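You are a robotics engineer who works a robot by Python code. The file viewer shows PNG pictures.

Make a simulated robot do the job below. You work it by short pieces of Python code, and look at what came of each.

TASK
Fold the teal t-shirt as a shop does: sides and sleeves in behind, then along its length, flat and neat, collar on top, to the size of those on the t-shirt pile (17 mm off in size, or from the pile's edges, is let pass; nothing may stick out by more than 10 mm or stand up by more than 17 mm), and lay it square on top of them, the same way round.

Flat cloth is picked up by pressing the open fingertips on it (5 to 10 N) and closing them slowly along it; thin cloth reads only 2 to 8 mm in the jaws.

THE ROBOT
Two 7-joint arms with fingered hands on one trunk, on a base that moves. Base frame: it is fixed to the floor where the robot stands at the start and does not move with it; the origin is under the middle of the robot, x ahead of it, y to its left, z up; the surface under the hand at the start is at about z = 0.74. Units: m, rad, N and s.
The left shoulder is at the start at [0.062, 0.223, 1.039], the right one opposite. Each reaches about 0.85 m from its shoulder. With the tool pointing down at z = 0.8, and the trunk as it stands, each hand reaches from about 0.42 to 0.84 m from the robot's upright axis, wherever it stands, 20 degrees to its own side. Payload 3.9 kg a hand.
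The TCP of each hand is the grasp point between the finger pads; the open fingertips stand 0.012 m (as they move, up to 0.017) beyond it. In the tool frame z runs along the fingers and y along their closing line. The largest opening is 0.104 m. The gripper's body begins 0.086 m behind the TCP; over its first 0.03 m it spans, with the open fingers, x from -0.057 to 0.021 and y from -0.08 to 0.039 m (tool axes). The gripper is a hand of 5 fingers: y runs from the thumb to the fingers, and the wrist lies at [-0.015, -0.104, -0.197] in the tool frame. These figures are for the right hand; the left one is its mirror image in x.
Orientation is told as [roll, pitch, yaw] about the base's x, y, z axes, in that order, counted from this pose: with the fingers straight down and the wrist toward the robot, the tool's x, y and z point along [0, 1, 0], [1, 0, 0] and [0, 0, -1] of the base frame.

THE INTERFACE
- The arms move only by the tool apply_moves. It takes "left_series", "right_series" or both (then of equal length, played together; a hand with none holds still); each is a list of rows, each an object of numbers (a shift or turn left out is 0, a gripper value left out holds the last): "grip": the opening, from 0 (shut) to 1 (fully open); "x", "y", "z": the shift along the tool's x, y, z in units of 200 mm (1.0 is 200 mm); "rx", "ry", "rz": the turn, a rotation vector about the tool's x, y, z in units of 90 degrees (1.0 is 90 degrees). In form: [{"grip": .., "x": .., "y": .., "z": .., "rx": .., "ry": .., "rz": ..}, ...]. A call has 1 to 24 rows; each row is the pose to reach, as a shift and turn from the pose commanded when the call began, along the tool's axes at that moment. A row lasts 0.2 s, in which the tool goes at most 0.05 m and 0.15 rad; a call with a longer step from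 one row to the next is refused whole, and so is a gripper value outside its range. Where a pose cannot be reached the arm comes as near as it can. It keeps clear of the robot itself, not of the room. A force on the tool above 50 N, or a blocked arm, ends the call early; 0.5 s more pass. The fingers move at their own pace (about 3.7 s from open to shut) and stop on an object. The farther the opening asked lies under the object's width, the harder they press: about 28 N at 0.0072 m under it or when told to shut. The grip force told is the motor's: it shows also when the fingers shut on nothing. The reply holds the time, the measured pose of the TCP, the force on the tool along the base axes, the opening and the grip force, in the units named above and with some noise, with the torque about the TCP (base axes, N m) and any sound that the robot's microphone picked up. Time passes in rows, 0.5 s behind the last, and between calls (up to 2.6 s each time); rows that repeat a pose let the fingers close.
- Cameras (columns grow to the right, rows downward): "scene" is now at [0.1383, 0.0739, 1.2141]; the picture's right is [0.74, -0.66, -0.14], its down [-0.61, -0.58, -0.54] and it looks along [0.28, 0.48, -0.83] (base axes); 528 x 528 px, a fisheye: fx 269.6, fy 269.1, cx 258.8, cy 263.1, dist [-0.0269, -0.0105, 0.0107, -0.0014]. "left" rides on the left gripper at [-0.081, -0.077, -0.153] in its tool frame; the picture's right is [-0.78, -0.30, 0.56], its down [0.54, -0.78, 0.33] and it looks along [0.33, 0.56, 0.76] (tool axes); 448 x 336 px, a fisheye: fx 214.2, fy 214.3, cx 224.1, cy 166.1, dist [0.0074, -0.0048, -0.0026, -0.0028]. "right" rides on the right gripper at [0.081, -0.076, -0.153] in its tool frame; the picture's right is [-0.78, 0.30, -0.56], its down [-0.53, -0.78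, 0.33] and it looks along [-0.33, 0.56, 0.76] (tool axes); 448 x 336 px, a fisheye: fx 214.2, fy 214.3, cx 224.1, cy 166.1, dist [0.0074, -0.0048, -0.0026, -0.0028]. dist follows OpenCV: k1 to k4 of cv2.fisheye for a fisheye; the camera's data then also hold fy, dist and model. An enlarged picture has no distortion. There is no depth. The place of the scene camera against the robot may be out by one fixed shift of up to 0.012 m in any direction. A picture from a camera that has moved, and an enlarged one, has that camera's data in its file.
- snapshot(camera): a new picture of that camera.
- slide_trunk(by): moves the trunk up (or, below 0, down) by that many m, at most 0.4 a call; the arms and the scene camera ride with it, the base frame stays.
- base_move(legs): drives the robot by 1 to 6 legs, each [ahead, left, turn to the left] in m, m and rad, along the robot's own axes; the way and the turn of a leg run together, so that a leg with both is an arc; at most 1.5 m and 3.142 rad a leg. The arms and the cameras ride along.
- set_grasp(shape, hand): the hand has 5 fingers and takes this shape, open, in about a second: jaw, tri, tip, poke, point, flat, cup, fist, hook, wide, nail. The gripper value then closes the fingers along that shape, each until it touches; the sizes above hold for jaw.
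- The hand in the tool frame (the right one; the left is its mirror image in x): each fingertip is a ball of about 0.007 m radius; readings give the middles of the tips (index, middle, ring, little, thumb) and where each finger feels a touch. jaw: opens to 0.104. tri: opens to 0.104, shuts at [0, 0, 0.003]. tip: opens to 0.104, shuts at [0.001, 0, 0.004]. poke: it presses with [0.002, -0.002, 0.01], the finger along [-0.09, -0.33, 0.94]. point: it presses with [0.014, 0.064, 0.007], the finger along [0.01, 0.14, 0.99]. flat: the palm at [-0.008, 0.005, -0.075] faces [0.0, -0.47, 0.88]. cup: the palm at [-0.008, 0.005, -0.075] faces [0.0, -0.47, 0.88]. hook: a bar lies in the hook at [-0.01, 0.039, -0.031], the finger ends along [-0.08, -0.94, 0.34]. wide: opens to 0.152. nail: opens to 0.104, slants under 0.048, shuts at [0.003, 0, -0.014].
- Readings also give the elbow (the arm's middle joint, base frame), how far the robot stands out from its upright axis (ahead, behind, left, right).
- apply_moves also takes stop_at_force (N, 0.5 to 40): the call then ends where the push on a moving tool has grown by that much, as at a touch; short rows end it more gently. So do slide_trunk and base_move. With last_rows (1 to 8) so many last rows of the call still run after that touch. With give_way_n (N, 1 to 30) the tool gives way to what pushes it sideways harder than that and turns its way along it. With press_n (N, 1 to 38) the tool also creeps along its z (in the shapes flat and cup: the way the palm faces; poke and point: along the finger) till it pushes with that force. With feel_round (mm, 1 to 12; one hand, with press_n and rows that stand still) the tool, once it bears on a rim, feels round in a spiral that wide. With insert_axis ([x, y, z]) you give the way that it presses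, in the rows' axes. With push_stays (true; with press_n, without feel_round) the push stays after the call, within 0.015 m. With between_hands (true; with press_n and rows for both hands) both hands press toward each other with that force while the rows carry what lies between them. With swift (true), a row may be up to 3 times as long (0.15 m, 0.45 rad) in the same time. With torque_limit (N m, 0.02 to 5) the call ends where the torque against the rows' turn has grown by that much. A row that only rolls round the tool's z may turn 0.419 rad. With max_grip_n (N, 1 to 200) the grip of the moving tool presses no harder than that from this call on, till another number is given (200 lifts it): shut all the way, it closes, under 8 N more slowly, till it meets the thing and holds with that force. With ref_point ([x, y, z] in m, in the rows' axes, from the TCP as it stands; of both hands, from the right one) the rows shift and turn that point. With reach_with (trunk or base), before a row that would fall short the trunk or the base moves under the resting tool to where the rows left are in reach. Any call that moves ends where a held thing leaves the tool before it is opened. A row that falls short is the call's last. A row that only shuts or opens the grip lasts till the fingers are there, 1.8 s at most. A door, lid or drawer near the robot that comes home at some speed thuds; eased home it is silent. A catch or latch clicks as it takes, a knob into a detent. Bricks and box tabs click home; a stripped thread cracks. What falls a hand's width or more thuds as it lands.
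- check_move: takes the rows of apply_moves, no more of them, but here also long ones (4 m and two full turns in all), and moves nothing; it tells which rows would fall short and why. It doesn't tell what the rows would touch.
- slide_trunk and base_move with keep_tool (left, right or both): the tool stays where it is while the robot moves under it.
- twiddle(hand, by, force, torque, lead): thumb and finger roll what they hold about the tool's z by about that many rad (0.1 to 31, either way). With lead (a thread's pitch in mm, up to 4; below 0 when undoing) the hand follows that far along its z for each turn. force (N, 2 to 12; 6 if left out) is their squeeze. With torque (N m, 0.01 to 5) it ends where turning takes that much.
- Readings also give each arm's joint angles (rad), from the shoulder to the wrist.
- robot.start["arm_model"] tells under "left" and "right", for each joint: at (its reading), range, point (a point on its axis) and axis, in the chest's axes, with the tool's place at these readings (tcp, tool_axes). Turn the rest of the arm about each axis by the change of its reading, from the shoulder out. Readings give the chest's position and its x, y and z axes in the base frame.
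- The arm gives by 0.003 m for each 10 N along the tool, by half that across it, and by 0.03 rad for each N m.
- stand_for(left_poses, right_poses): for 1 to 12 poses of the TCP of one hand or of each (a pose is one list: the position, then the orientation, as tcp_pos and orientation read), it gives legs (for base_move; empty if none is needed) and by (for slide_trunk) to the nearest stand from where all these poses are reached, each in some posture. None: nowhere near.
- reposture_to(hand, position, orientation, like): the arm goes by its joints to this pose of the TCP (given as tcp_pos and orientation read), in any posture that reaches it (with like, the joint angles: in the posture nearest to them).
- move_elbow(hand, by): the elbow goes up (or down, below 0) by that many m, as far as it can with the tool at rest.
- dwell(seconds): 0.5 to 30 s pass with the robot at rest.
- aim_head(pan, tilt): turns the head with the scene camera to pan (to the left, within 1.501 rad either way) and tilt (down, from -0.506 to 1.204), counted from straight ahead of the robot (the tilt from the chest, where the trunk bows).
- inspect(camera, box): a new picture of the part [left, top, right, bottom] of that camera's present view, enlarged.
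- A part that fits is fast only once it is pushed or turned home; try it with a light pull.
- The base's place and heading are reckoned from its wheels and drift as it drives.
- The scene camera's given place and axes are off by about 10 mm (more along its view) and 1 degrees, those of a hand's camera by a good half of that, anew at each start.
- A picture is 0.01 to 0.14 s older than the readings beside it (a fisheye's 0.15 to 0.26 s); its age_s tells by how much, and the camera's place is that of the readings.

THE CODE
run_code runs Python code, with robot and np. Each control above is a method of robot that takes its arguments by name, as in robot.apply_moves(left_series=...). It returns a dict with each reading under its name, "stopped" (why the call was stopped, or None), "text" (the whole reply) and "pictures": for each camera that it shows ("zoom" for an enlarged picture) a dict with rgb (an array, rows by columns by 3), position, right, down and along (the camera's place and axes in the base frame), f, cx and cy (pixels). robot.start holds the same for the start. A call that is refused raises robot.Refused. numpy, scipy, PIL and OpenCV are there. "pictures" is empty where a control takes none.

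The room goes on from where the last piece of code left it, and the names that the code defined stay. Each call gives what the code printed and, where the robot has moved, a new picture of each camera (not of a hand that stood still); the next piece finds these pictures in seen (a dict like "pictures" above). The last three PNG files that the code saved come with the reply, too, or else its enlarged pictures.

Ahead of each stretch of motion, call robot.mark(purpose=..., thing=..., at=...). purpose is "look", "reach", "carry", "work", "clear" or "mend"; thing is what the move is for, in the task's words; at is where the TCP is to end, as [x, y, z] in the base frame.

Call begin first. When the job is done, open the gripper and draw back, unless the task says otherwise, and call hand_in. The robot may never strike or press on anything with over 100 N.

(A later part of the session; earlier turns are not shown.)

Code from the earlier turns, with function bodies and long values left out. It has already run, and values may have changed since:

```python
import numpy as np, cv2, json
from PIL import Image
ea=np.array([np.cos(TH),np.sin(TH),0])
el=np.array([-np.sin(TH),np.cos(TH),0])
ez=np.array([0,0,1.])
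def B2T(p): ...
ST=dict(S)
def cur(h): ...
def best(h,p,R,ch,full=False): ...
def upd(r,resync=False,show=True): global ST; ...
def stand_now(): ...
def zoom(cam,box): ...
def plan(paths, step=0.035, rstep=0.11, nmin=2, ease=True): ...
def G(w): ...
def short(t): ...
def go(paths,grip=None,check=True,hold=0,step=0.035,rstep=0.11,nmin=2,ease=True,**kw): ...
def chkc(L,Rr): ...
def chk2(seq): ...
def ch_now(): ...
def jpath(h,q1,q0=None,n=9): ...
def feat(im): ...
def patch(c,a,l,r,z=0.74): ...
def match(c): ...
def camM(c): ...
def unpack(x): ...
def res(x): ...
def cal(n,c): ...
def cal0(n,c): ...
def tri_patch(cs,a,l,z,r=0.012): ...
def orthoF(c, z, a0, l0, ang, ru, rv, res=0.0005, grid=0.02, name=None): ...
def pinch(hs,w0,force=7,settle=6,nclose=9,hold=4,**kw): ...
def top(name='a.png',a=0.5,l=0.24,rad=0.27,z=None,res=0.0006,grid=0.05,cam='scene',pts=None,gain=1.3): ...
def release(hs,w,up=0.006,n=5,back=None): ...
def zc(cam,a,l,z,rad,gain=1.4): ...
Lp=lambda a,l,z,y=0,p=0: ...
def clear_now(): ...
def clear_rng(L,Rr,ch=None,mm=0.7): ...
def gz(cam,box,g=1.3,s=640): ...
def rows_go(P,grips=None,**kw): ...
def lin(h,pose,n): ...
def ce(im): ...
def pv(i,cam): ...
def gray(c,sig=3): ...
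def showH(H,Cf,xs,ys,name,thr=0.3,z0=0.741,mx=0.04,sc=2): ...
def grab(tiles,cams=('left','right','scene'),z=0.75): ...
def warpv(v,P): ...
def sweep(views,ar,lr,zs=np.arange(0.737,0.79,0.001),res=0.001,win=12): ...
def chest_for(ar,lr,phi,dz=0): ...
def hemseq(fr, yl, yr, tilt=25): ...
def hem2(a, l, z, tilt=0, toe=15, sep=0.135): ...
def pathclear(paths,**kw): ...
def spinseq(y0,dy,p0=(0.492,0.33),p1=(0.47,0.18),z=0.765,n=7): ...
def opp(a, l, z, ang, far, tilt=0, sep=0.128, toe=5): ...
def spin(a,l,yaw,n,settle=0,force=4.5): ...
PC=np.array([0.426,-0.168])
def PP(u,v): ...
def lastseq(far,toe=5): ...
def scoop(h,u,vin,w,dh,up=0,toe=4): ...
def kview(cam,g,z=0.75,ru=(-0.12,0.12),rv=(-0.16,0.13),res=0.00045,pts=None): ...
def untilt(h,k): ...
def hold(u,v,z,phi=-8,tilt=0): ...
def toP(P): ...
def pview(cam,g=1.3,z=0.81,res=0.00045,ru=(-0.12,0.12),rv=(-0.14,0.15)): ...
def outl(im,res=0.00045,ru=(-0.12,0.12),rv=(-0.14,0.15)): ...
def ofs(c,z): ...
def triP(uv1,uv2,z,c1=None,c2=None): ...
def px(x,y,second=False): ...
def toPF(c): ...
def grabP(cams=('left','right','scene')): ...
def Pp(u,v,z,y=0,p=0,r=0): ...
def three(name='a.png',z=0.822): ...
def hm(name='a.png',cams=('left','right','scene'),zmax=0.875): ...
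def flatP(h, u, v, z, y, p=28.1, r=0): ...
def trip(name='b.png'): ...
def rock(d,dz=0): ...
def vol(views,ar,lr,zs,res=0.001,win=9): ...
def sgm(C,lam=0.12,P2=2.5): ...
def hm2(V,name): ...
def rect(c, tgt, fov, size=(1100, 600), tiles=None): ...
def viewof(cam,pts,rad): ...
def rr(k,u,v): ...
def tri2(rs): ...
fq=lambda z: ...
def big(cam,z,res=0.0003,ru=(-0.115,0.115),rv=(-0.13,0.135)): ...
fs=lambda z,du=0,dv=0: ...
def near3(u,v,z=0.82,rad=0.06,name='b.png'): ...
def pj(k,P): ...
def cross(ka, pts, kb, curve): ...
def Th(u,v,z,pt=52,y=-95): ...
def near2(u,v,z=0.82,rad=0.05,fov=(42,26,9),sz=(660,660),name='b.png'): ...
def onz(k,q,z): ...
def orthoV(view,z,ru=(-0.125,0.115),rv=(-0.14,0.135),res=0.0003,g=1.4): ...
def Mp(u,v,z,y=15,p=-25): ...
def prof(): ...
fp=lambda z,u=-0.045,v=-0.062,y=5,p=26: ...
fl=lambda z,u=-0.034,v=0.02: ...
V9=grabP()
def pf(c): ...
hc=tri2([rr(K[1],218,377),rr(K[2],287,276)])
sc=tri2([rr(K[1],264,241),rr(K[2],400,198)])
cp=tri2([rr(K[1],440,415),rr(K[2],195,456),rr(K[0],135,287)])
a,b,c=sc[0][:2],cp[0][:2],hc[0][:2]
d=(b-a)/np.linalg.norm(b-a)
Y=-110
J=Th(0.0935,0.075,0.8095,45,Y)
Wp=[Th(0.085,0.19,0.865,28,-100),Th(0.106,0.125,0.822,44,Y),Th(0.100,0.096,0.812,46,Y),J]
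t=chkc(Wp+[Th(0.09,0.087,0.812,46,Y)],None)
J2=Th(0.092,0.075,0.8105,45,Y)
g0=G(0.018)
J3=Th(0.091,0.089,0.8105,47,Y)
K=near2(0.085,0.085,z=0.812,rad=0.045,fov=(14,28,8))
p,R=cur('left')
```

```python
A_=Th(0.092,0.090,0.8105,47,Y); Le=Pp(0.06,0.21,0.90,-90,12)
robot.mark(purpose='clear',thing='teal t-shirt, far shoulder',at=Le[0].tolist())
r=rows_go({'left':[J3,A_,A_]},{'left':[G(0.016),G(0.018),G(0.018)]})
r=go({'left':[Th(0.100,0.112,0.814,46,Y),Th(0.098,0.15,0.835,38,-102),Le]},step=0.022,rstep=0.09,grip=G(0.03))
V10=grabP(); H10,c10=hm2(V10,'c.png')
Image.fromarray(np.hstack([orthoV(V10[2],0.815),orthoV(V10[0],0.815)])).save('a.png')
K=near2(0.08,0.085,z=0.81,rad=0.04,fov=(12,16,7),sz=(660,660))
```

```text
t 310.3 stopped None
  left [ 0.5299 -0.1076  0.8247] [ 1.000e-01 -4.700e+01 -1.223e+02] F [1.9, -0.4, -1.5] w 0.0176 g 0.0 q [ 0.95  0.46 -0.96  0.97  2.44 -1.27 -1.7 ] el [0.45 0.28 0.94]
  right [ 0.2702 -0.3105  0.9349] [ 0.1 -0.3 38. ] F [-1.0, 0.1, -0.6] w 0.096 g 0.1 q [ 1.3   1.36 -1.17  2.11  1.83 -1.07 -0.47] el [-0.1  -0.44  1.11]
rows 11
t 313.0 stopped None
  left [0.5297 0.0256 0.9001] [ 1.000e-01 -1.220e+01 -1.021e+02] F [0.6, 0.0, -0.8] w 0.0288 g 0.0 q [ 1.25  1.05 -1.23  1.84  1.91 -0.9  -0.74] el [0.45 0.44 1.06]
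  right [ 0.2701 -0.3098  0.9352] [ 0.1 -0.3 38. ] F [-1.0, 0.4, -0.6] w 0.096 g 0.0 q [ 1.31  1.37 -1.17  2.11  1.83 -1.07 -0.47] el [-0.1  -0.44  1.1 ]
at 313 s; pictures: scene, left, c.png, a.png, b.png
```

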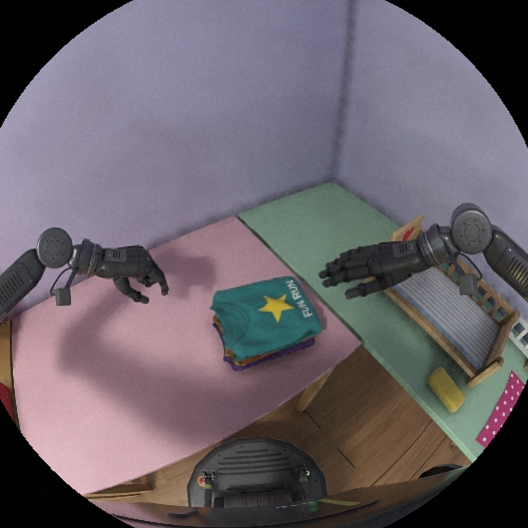

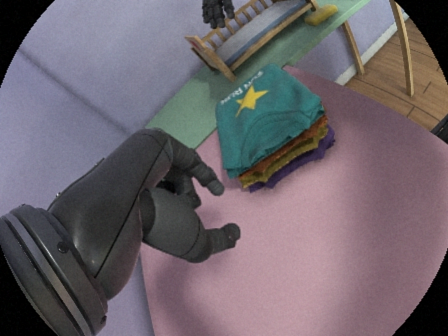

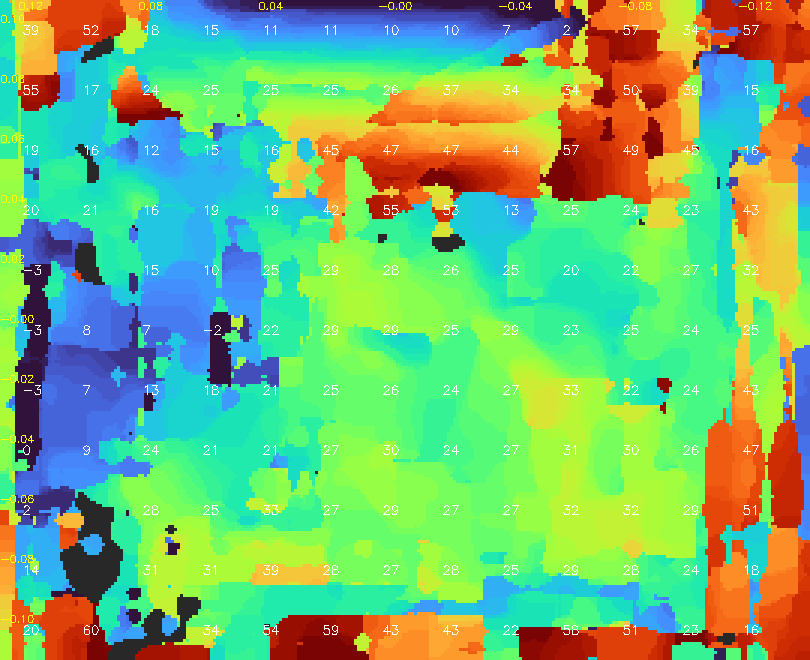

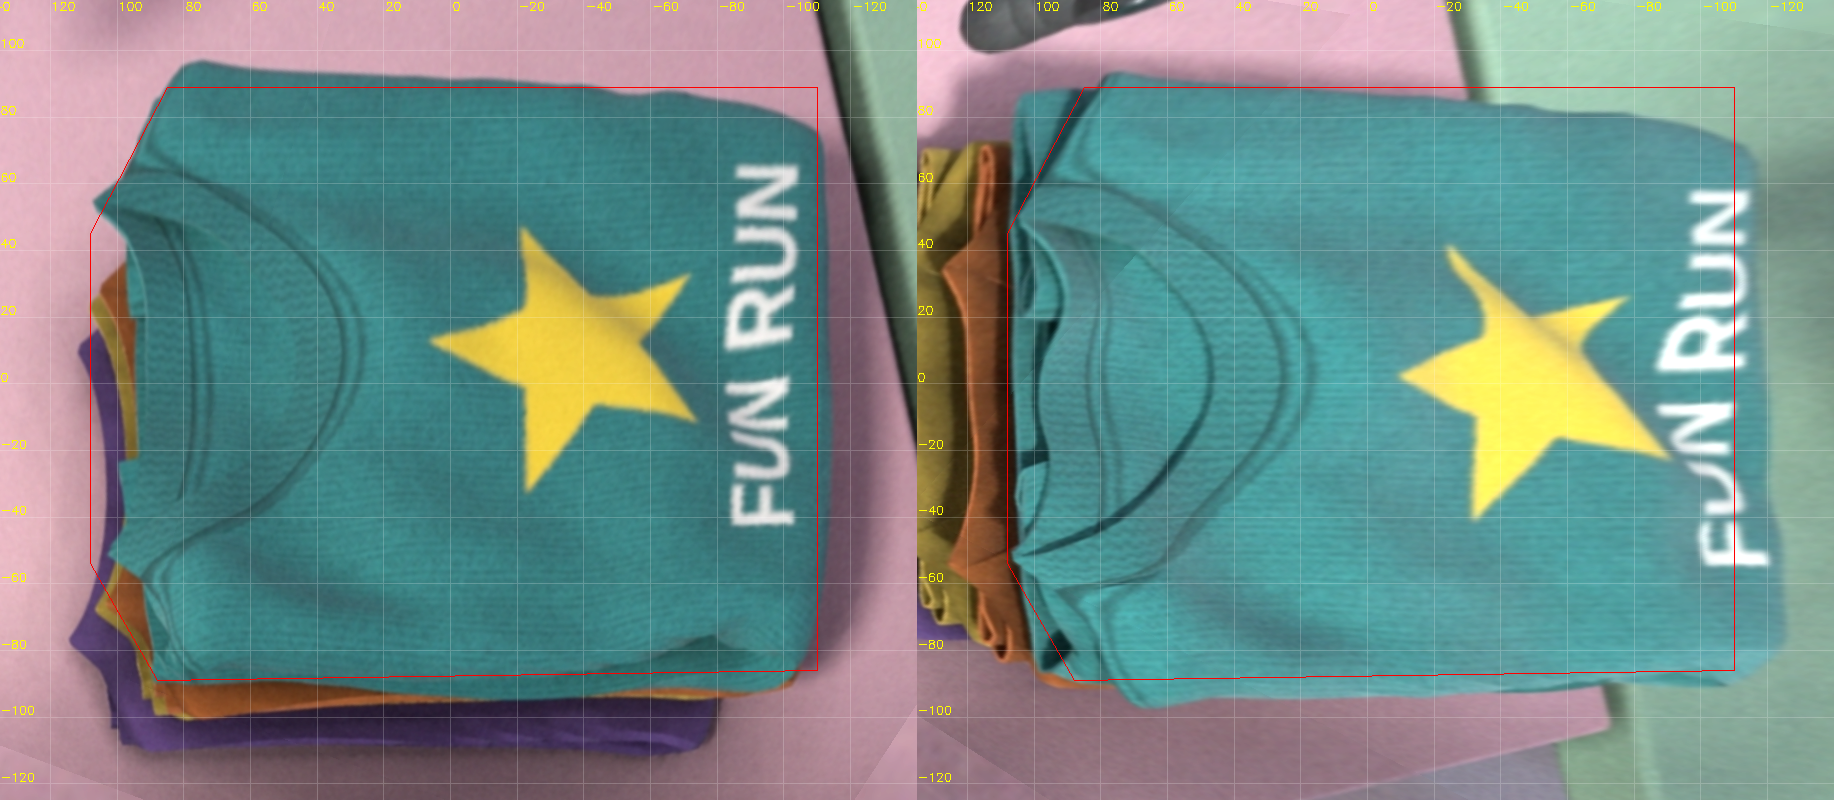

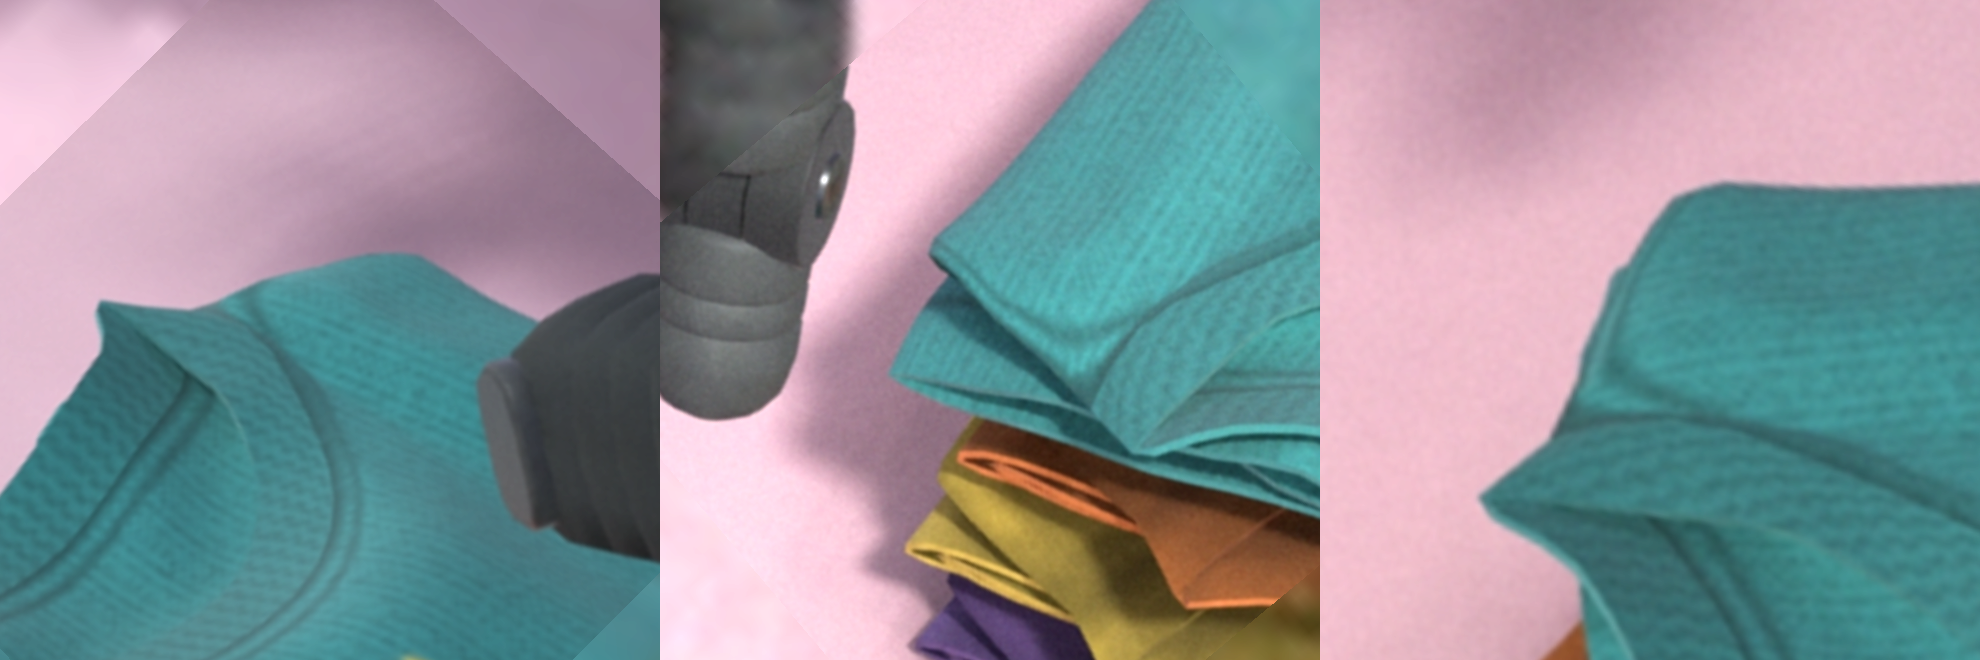

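```python
hc=tri2([rr(K[1],231,376),rr(K[2],295,272)]); sc=tri2([rr(K[1],272,254),rr(K[2],365,195)]); cp=tri2([rr(K[1],478,453),rr(K[2],160,497),rr(K[0],100,301)])
a,b,c=sc[0][:2],cp[0][:2],hc[0][:2]; d=(b-a)/np.linalg.norm(b-a); print(hc,sc,cp,'out',abs(d[0]*(c-a)[1]-d[1]*(c-a)[0]))
def oray(view,px,py,z=0.815):
    P=(0.115-py*0.0003)*ea+(0.135-px*0.0003)*el+z*ez; o=view[0]['position']; d=P-o; return o,d/np.linalg.norm(d)
def t3(rs):
    A=sum(np.eye(3)-np.outer(d,d) for p,d in rs); b=sum((np.eye(3)-np.outer(d,d))@p for p,d in rs); X=np.linalg.solve(A,b); return B2T(X).round(4),round(float(np.linalg.norm(np.cross(X-rs[0][0],rs[0][1]))),4)
for n,s,l in(('star far',(521,227),(1447,246)),('star top',(430,341),(1398,376)),('star lowfar',(690,274),(1629,296)),('star lownear',(697,422),(1672,461)),('star near',(526,491),(1473,520)),('N top',(737,166),(1690,194)),('N bot',(797,166),(1748,191)),('F top',(733,523),(1703,566))):
    print(n,*t3([oray(V10[2],*s),oray(V10[0],l[0]-917,l[1])]))
Ha,ca=hm2([V10[0],V10[2]],'c.png')
```

```text
(array([0.0959, 0.0877, 0.7987]), [0.0014, 0.0014]) (array([0.0924, 0.0796, 0.8172]), [0.0012, 0.0012]) (array([0.05  , 0.1077, 0.8201]), [0.0023, 0.0011, 0.0012]) out 0.008685335759711043
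star far [ 0.0416 -0.0192  0.8195] 0.0018
star top [0.0019 0.0102 0.8295] 0.0016
star lowfar [ 0.0262 -0.0684  0.822 ] 0.0017
star lownear [-0.0219 -0.0673  0.8294] 0.0019
star near [-0.039  -0.0191  0.8243] 0.0017
N top [ 0.0552 -0.0808  0.8252] 0.0021
N bot [ 0.0562 -0.0989  0.8242] 0.0019
F top [-0.0513 -0.0778  0.8288] 0.0022
at 313 s; pictures: c.png
```

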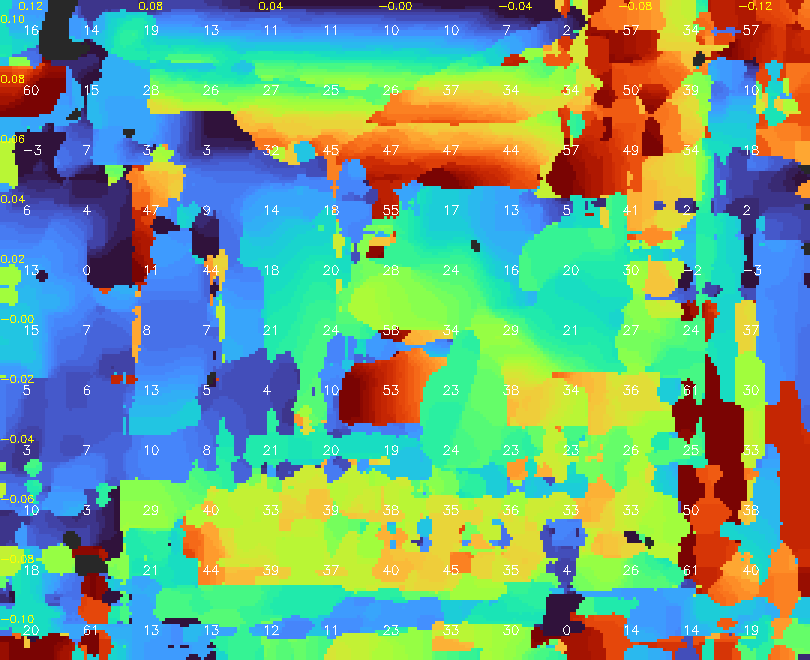

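```python
Lf=Pp(0.05,0.28,0.93,-85,4)
robot.mark(purpose='clear',thing='teal t-shirt',at=Lf[0].tolist())
r=go({'left':[Lf]},step=0.012,grip=1.0)
b=zc('scene',*PC,0.81,0.16,1.3)['rgb']; a=zc('left',*PC,0.81,0.15,1.4)['rgb']
Image.fromarray(np.hstack([cv2.resize(x,(800,800),interpolation=cv2.INTER_CUBIC) for x in (b,a)])).save('b.png')
```

```text
rows 9
t 316.0 stopped None
  left [0.5345 0.0956 0.9294] [  0.2  -4.2 -97.3] F [0.5, 0.2, -0.5] w 0.0964 g 0.1 q [ 1.32  1.22 -1.2   1.94  1.87 -1.05 -0.61] el [0.43 0.48 1.09]
  right [ 0.27   -0.3095  0.9353] [ 0.1 -0.3 38. ] F [-1.1, 0.5, -0.4] w 0.096 g 0.0 q [ 1.31  1.37 -1.17  2.11  1.83 -1.07 -0.47] el [-0.1  -0.44  1.11]
at 316 s; pictures: scene, left, b.png
```

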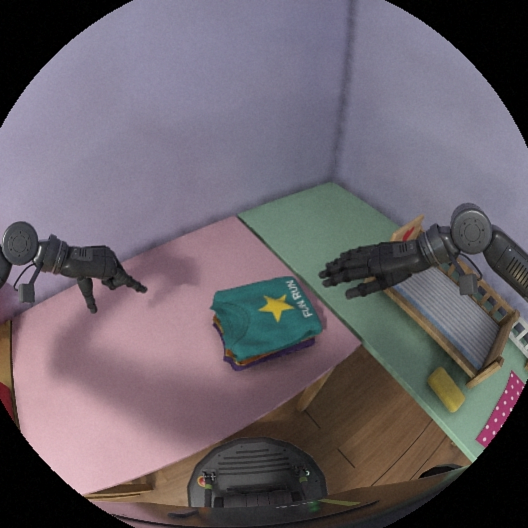

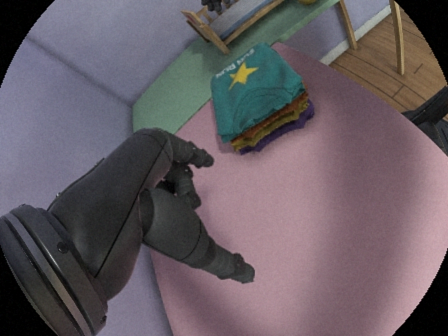

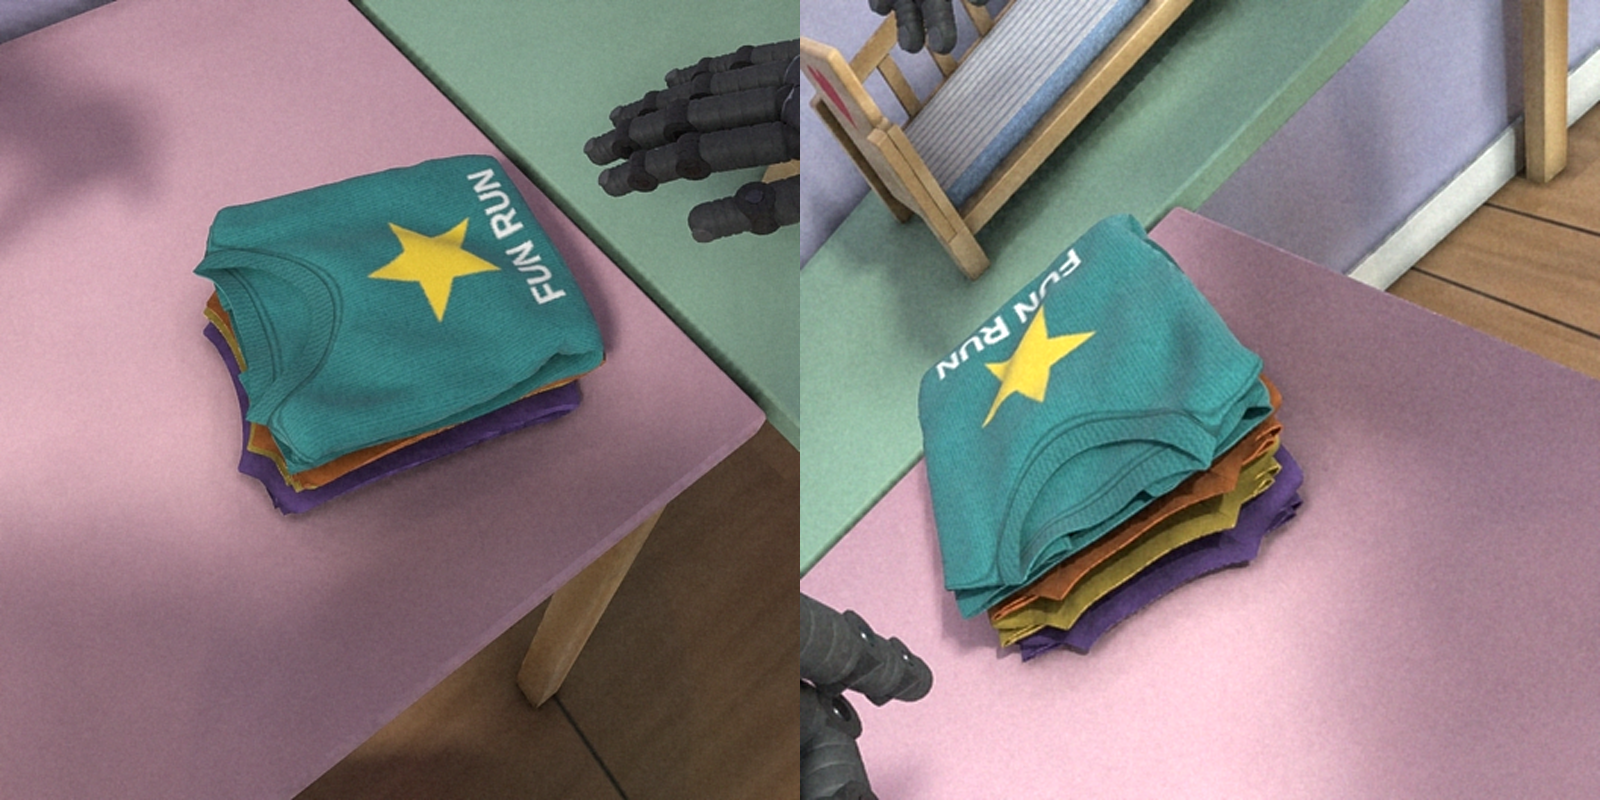

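Request:
hand_in()

```text
Handed in.
```

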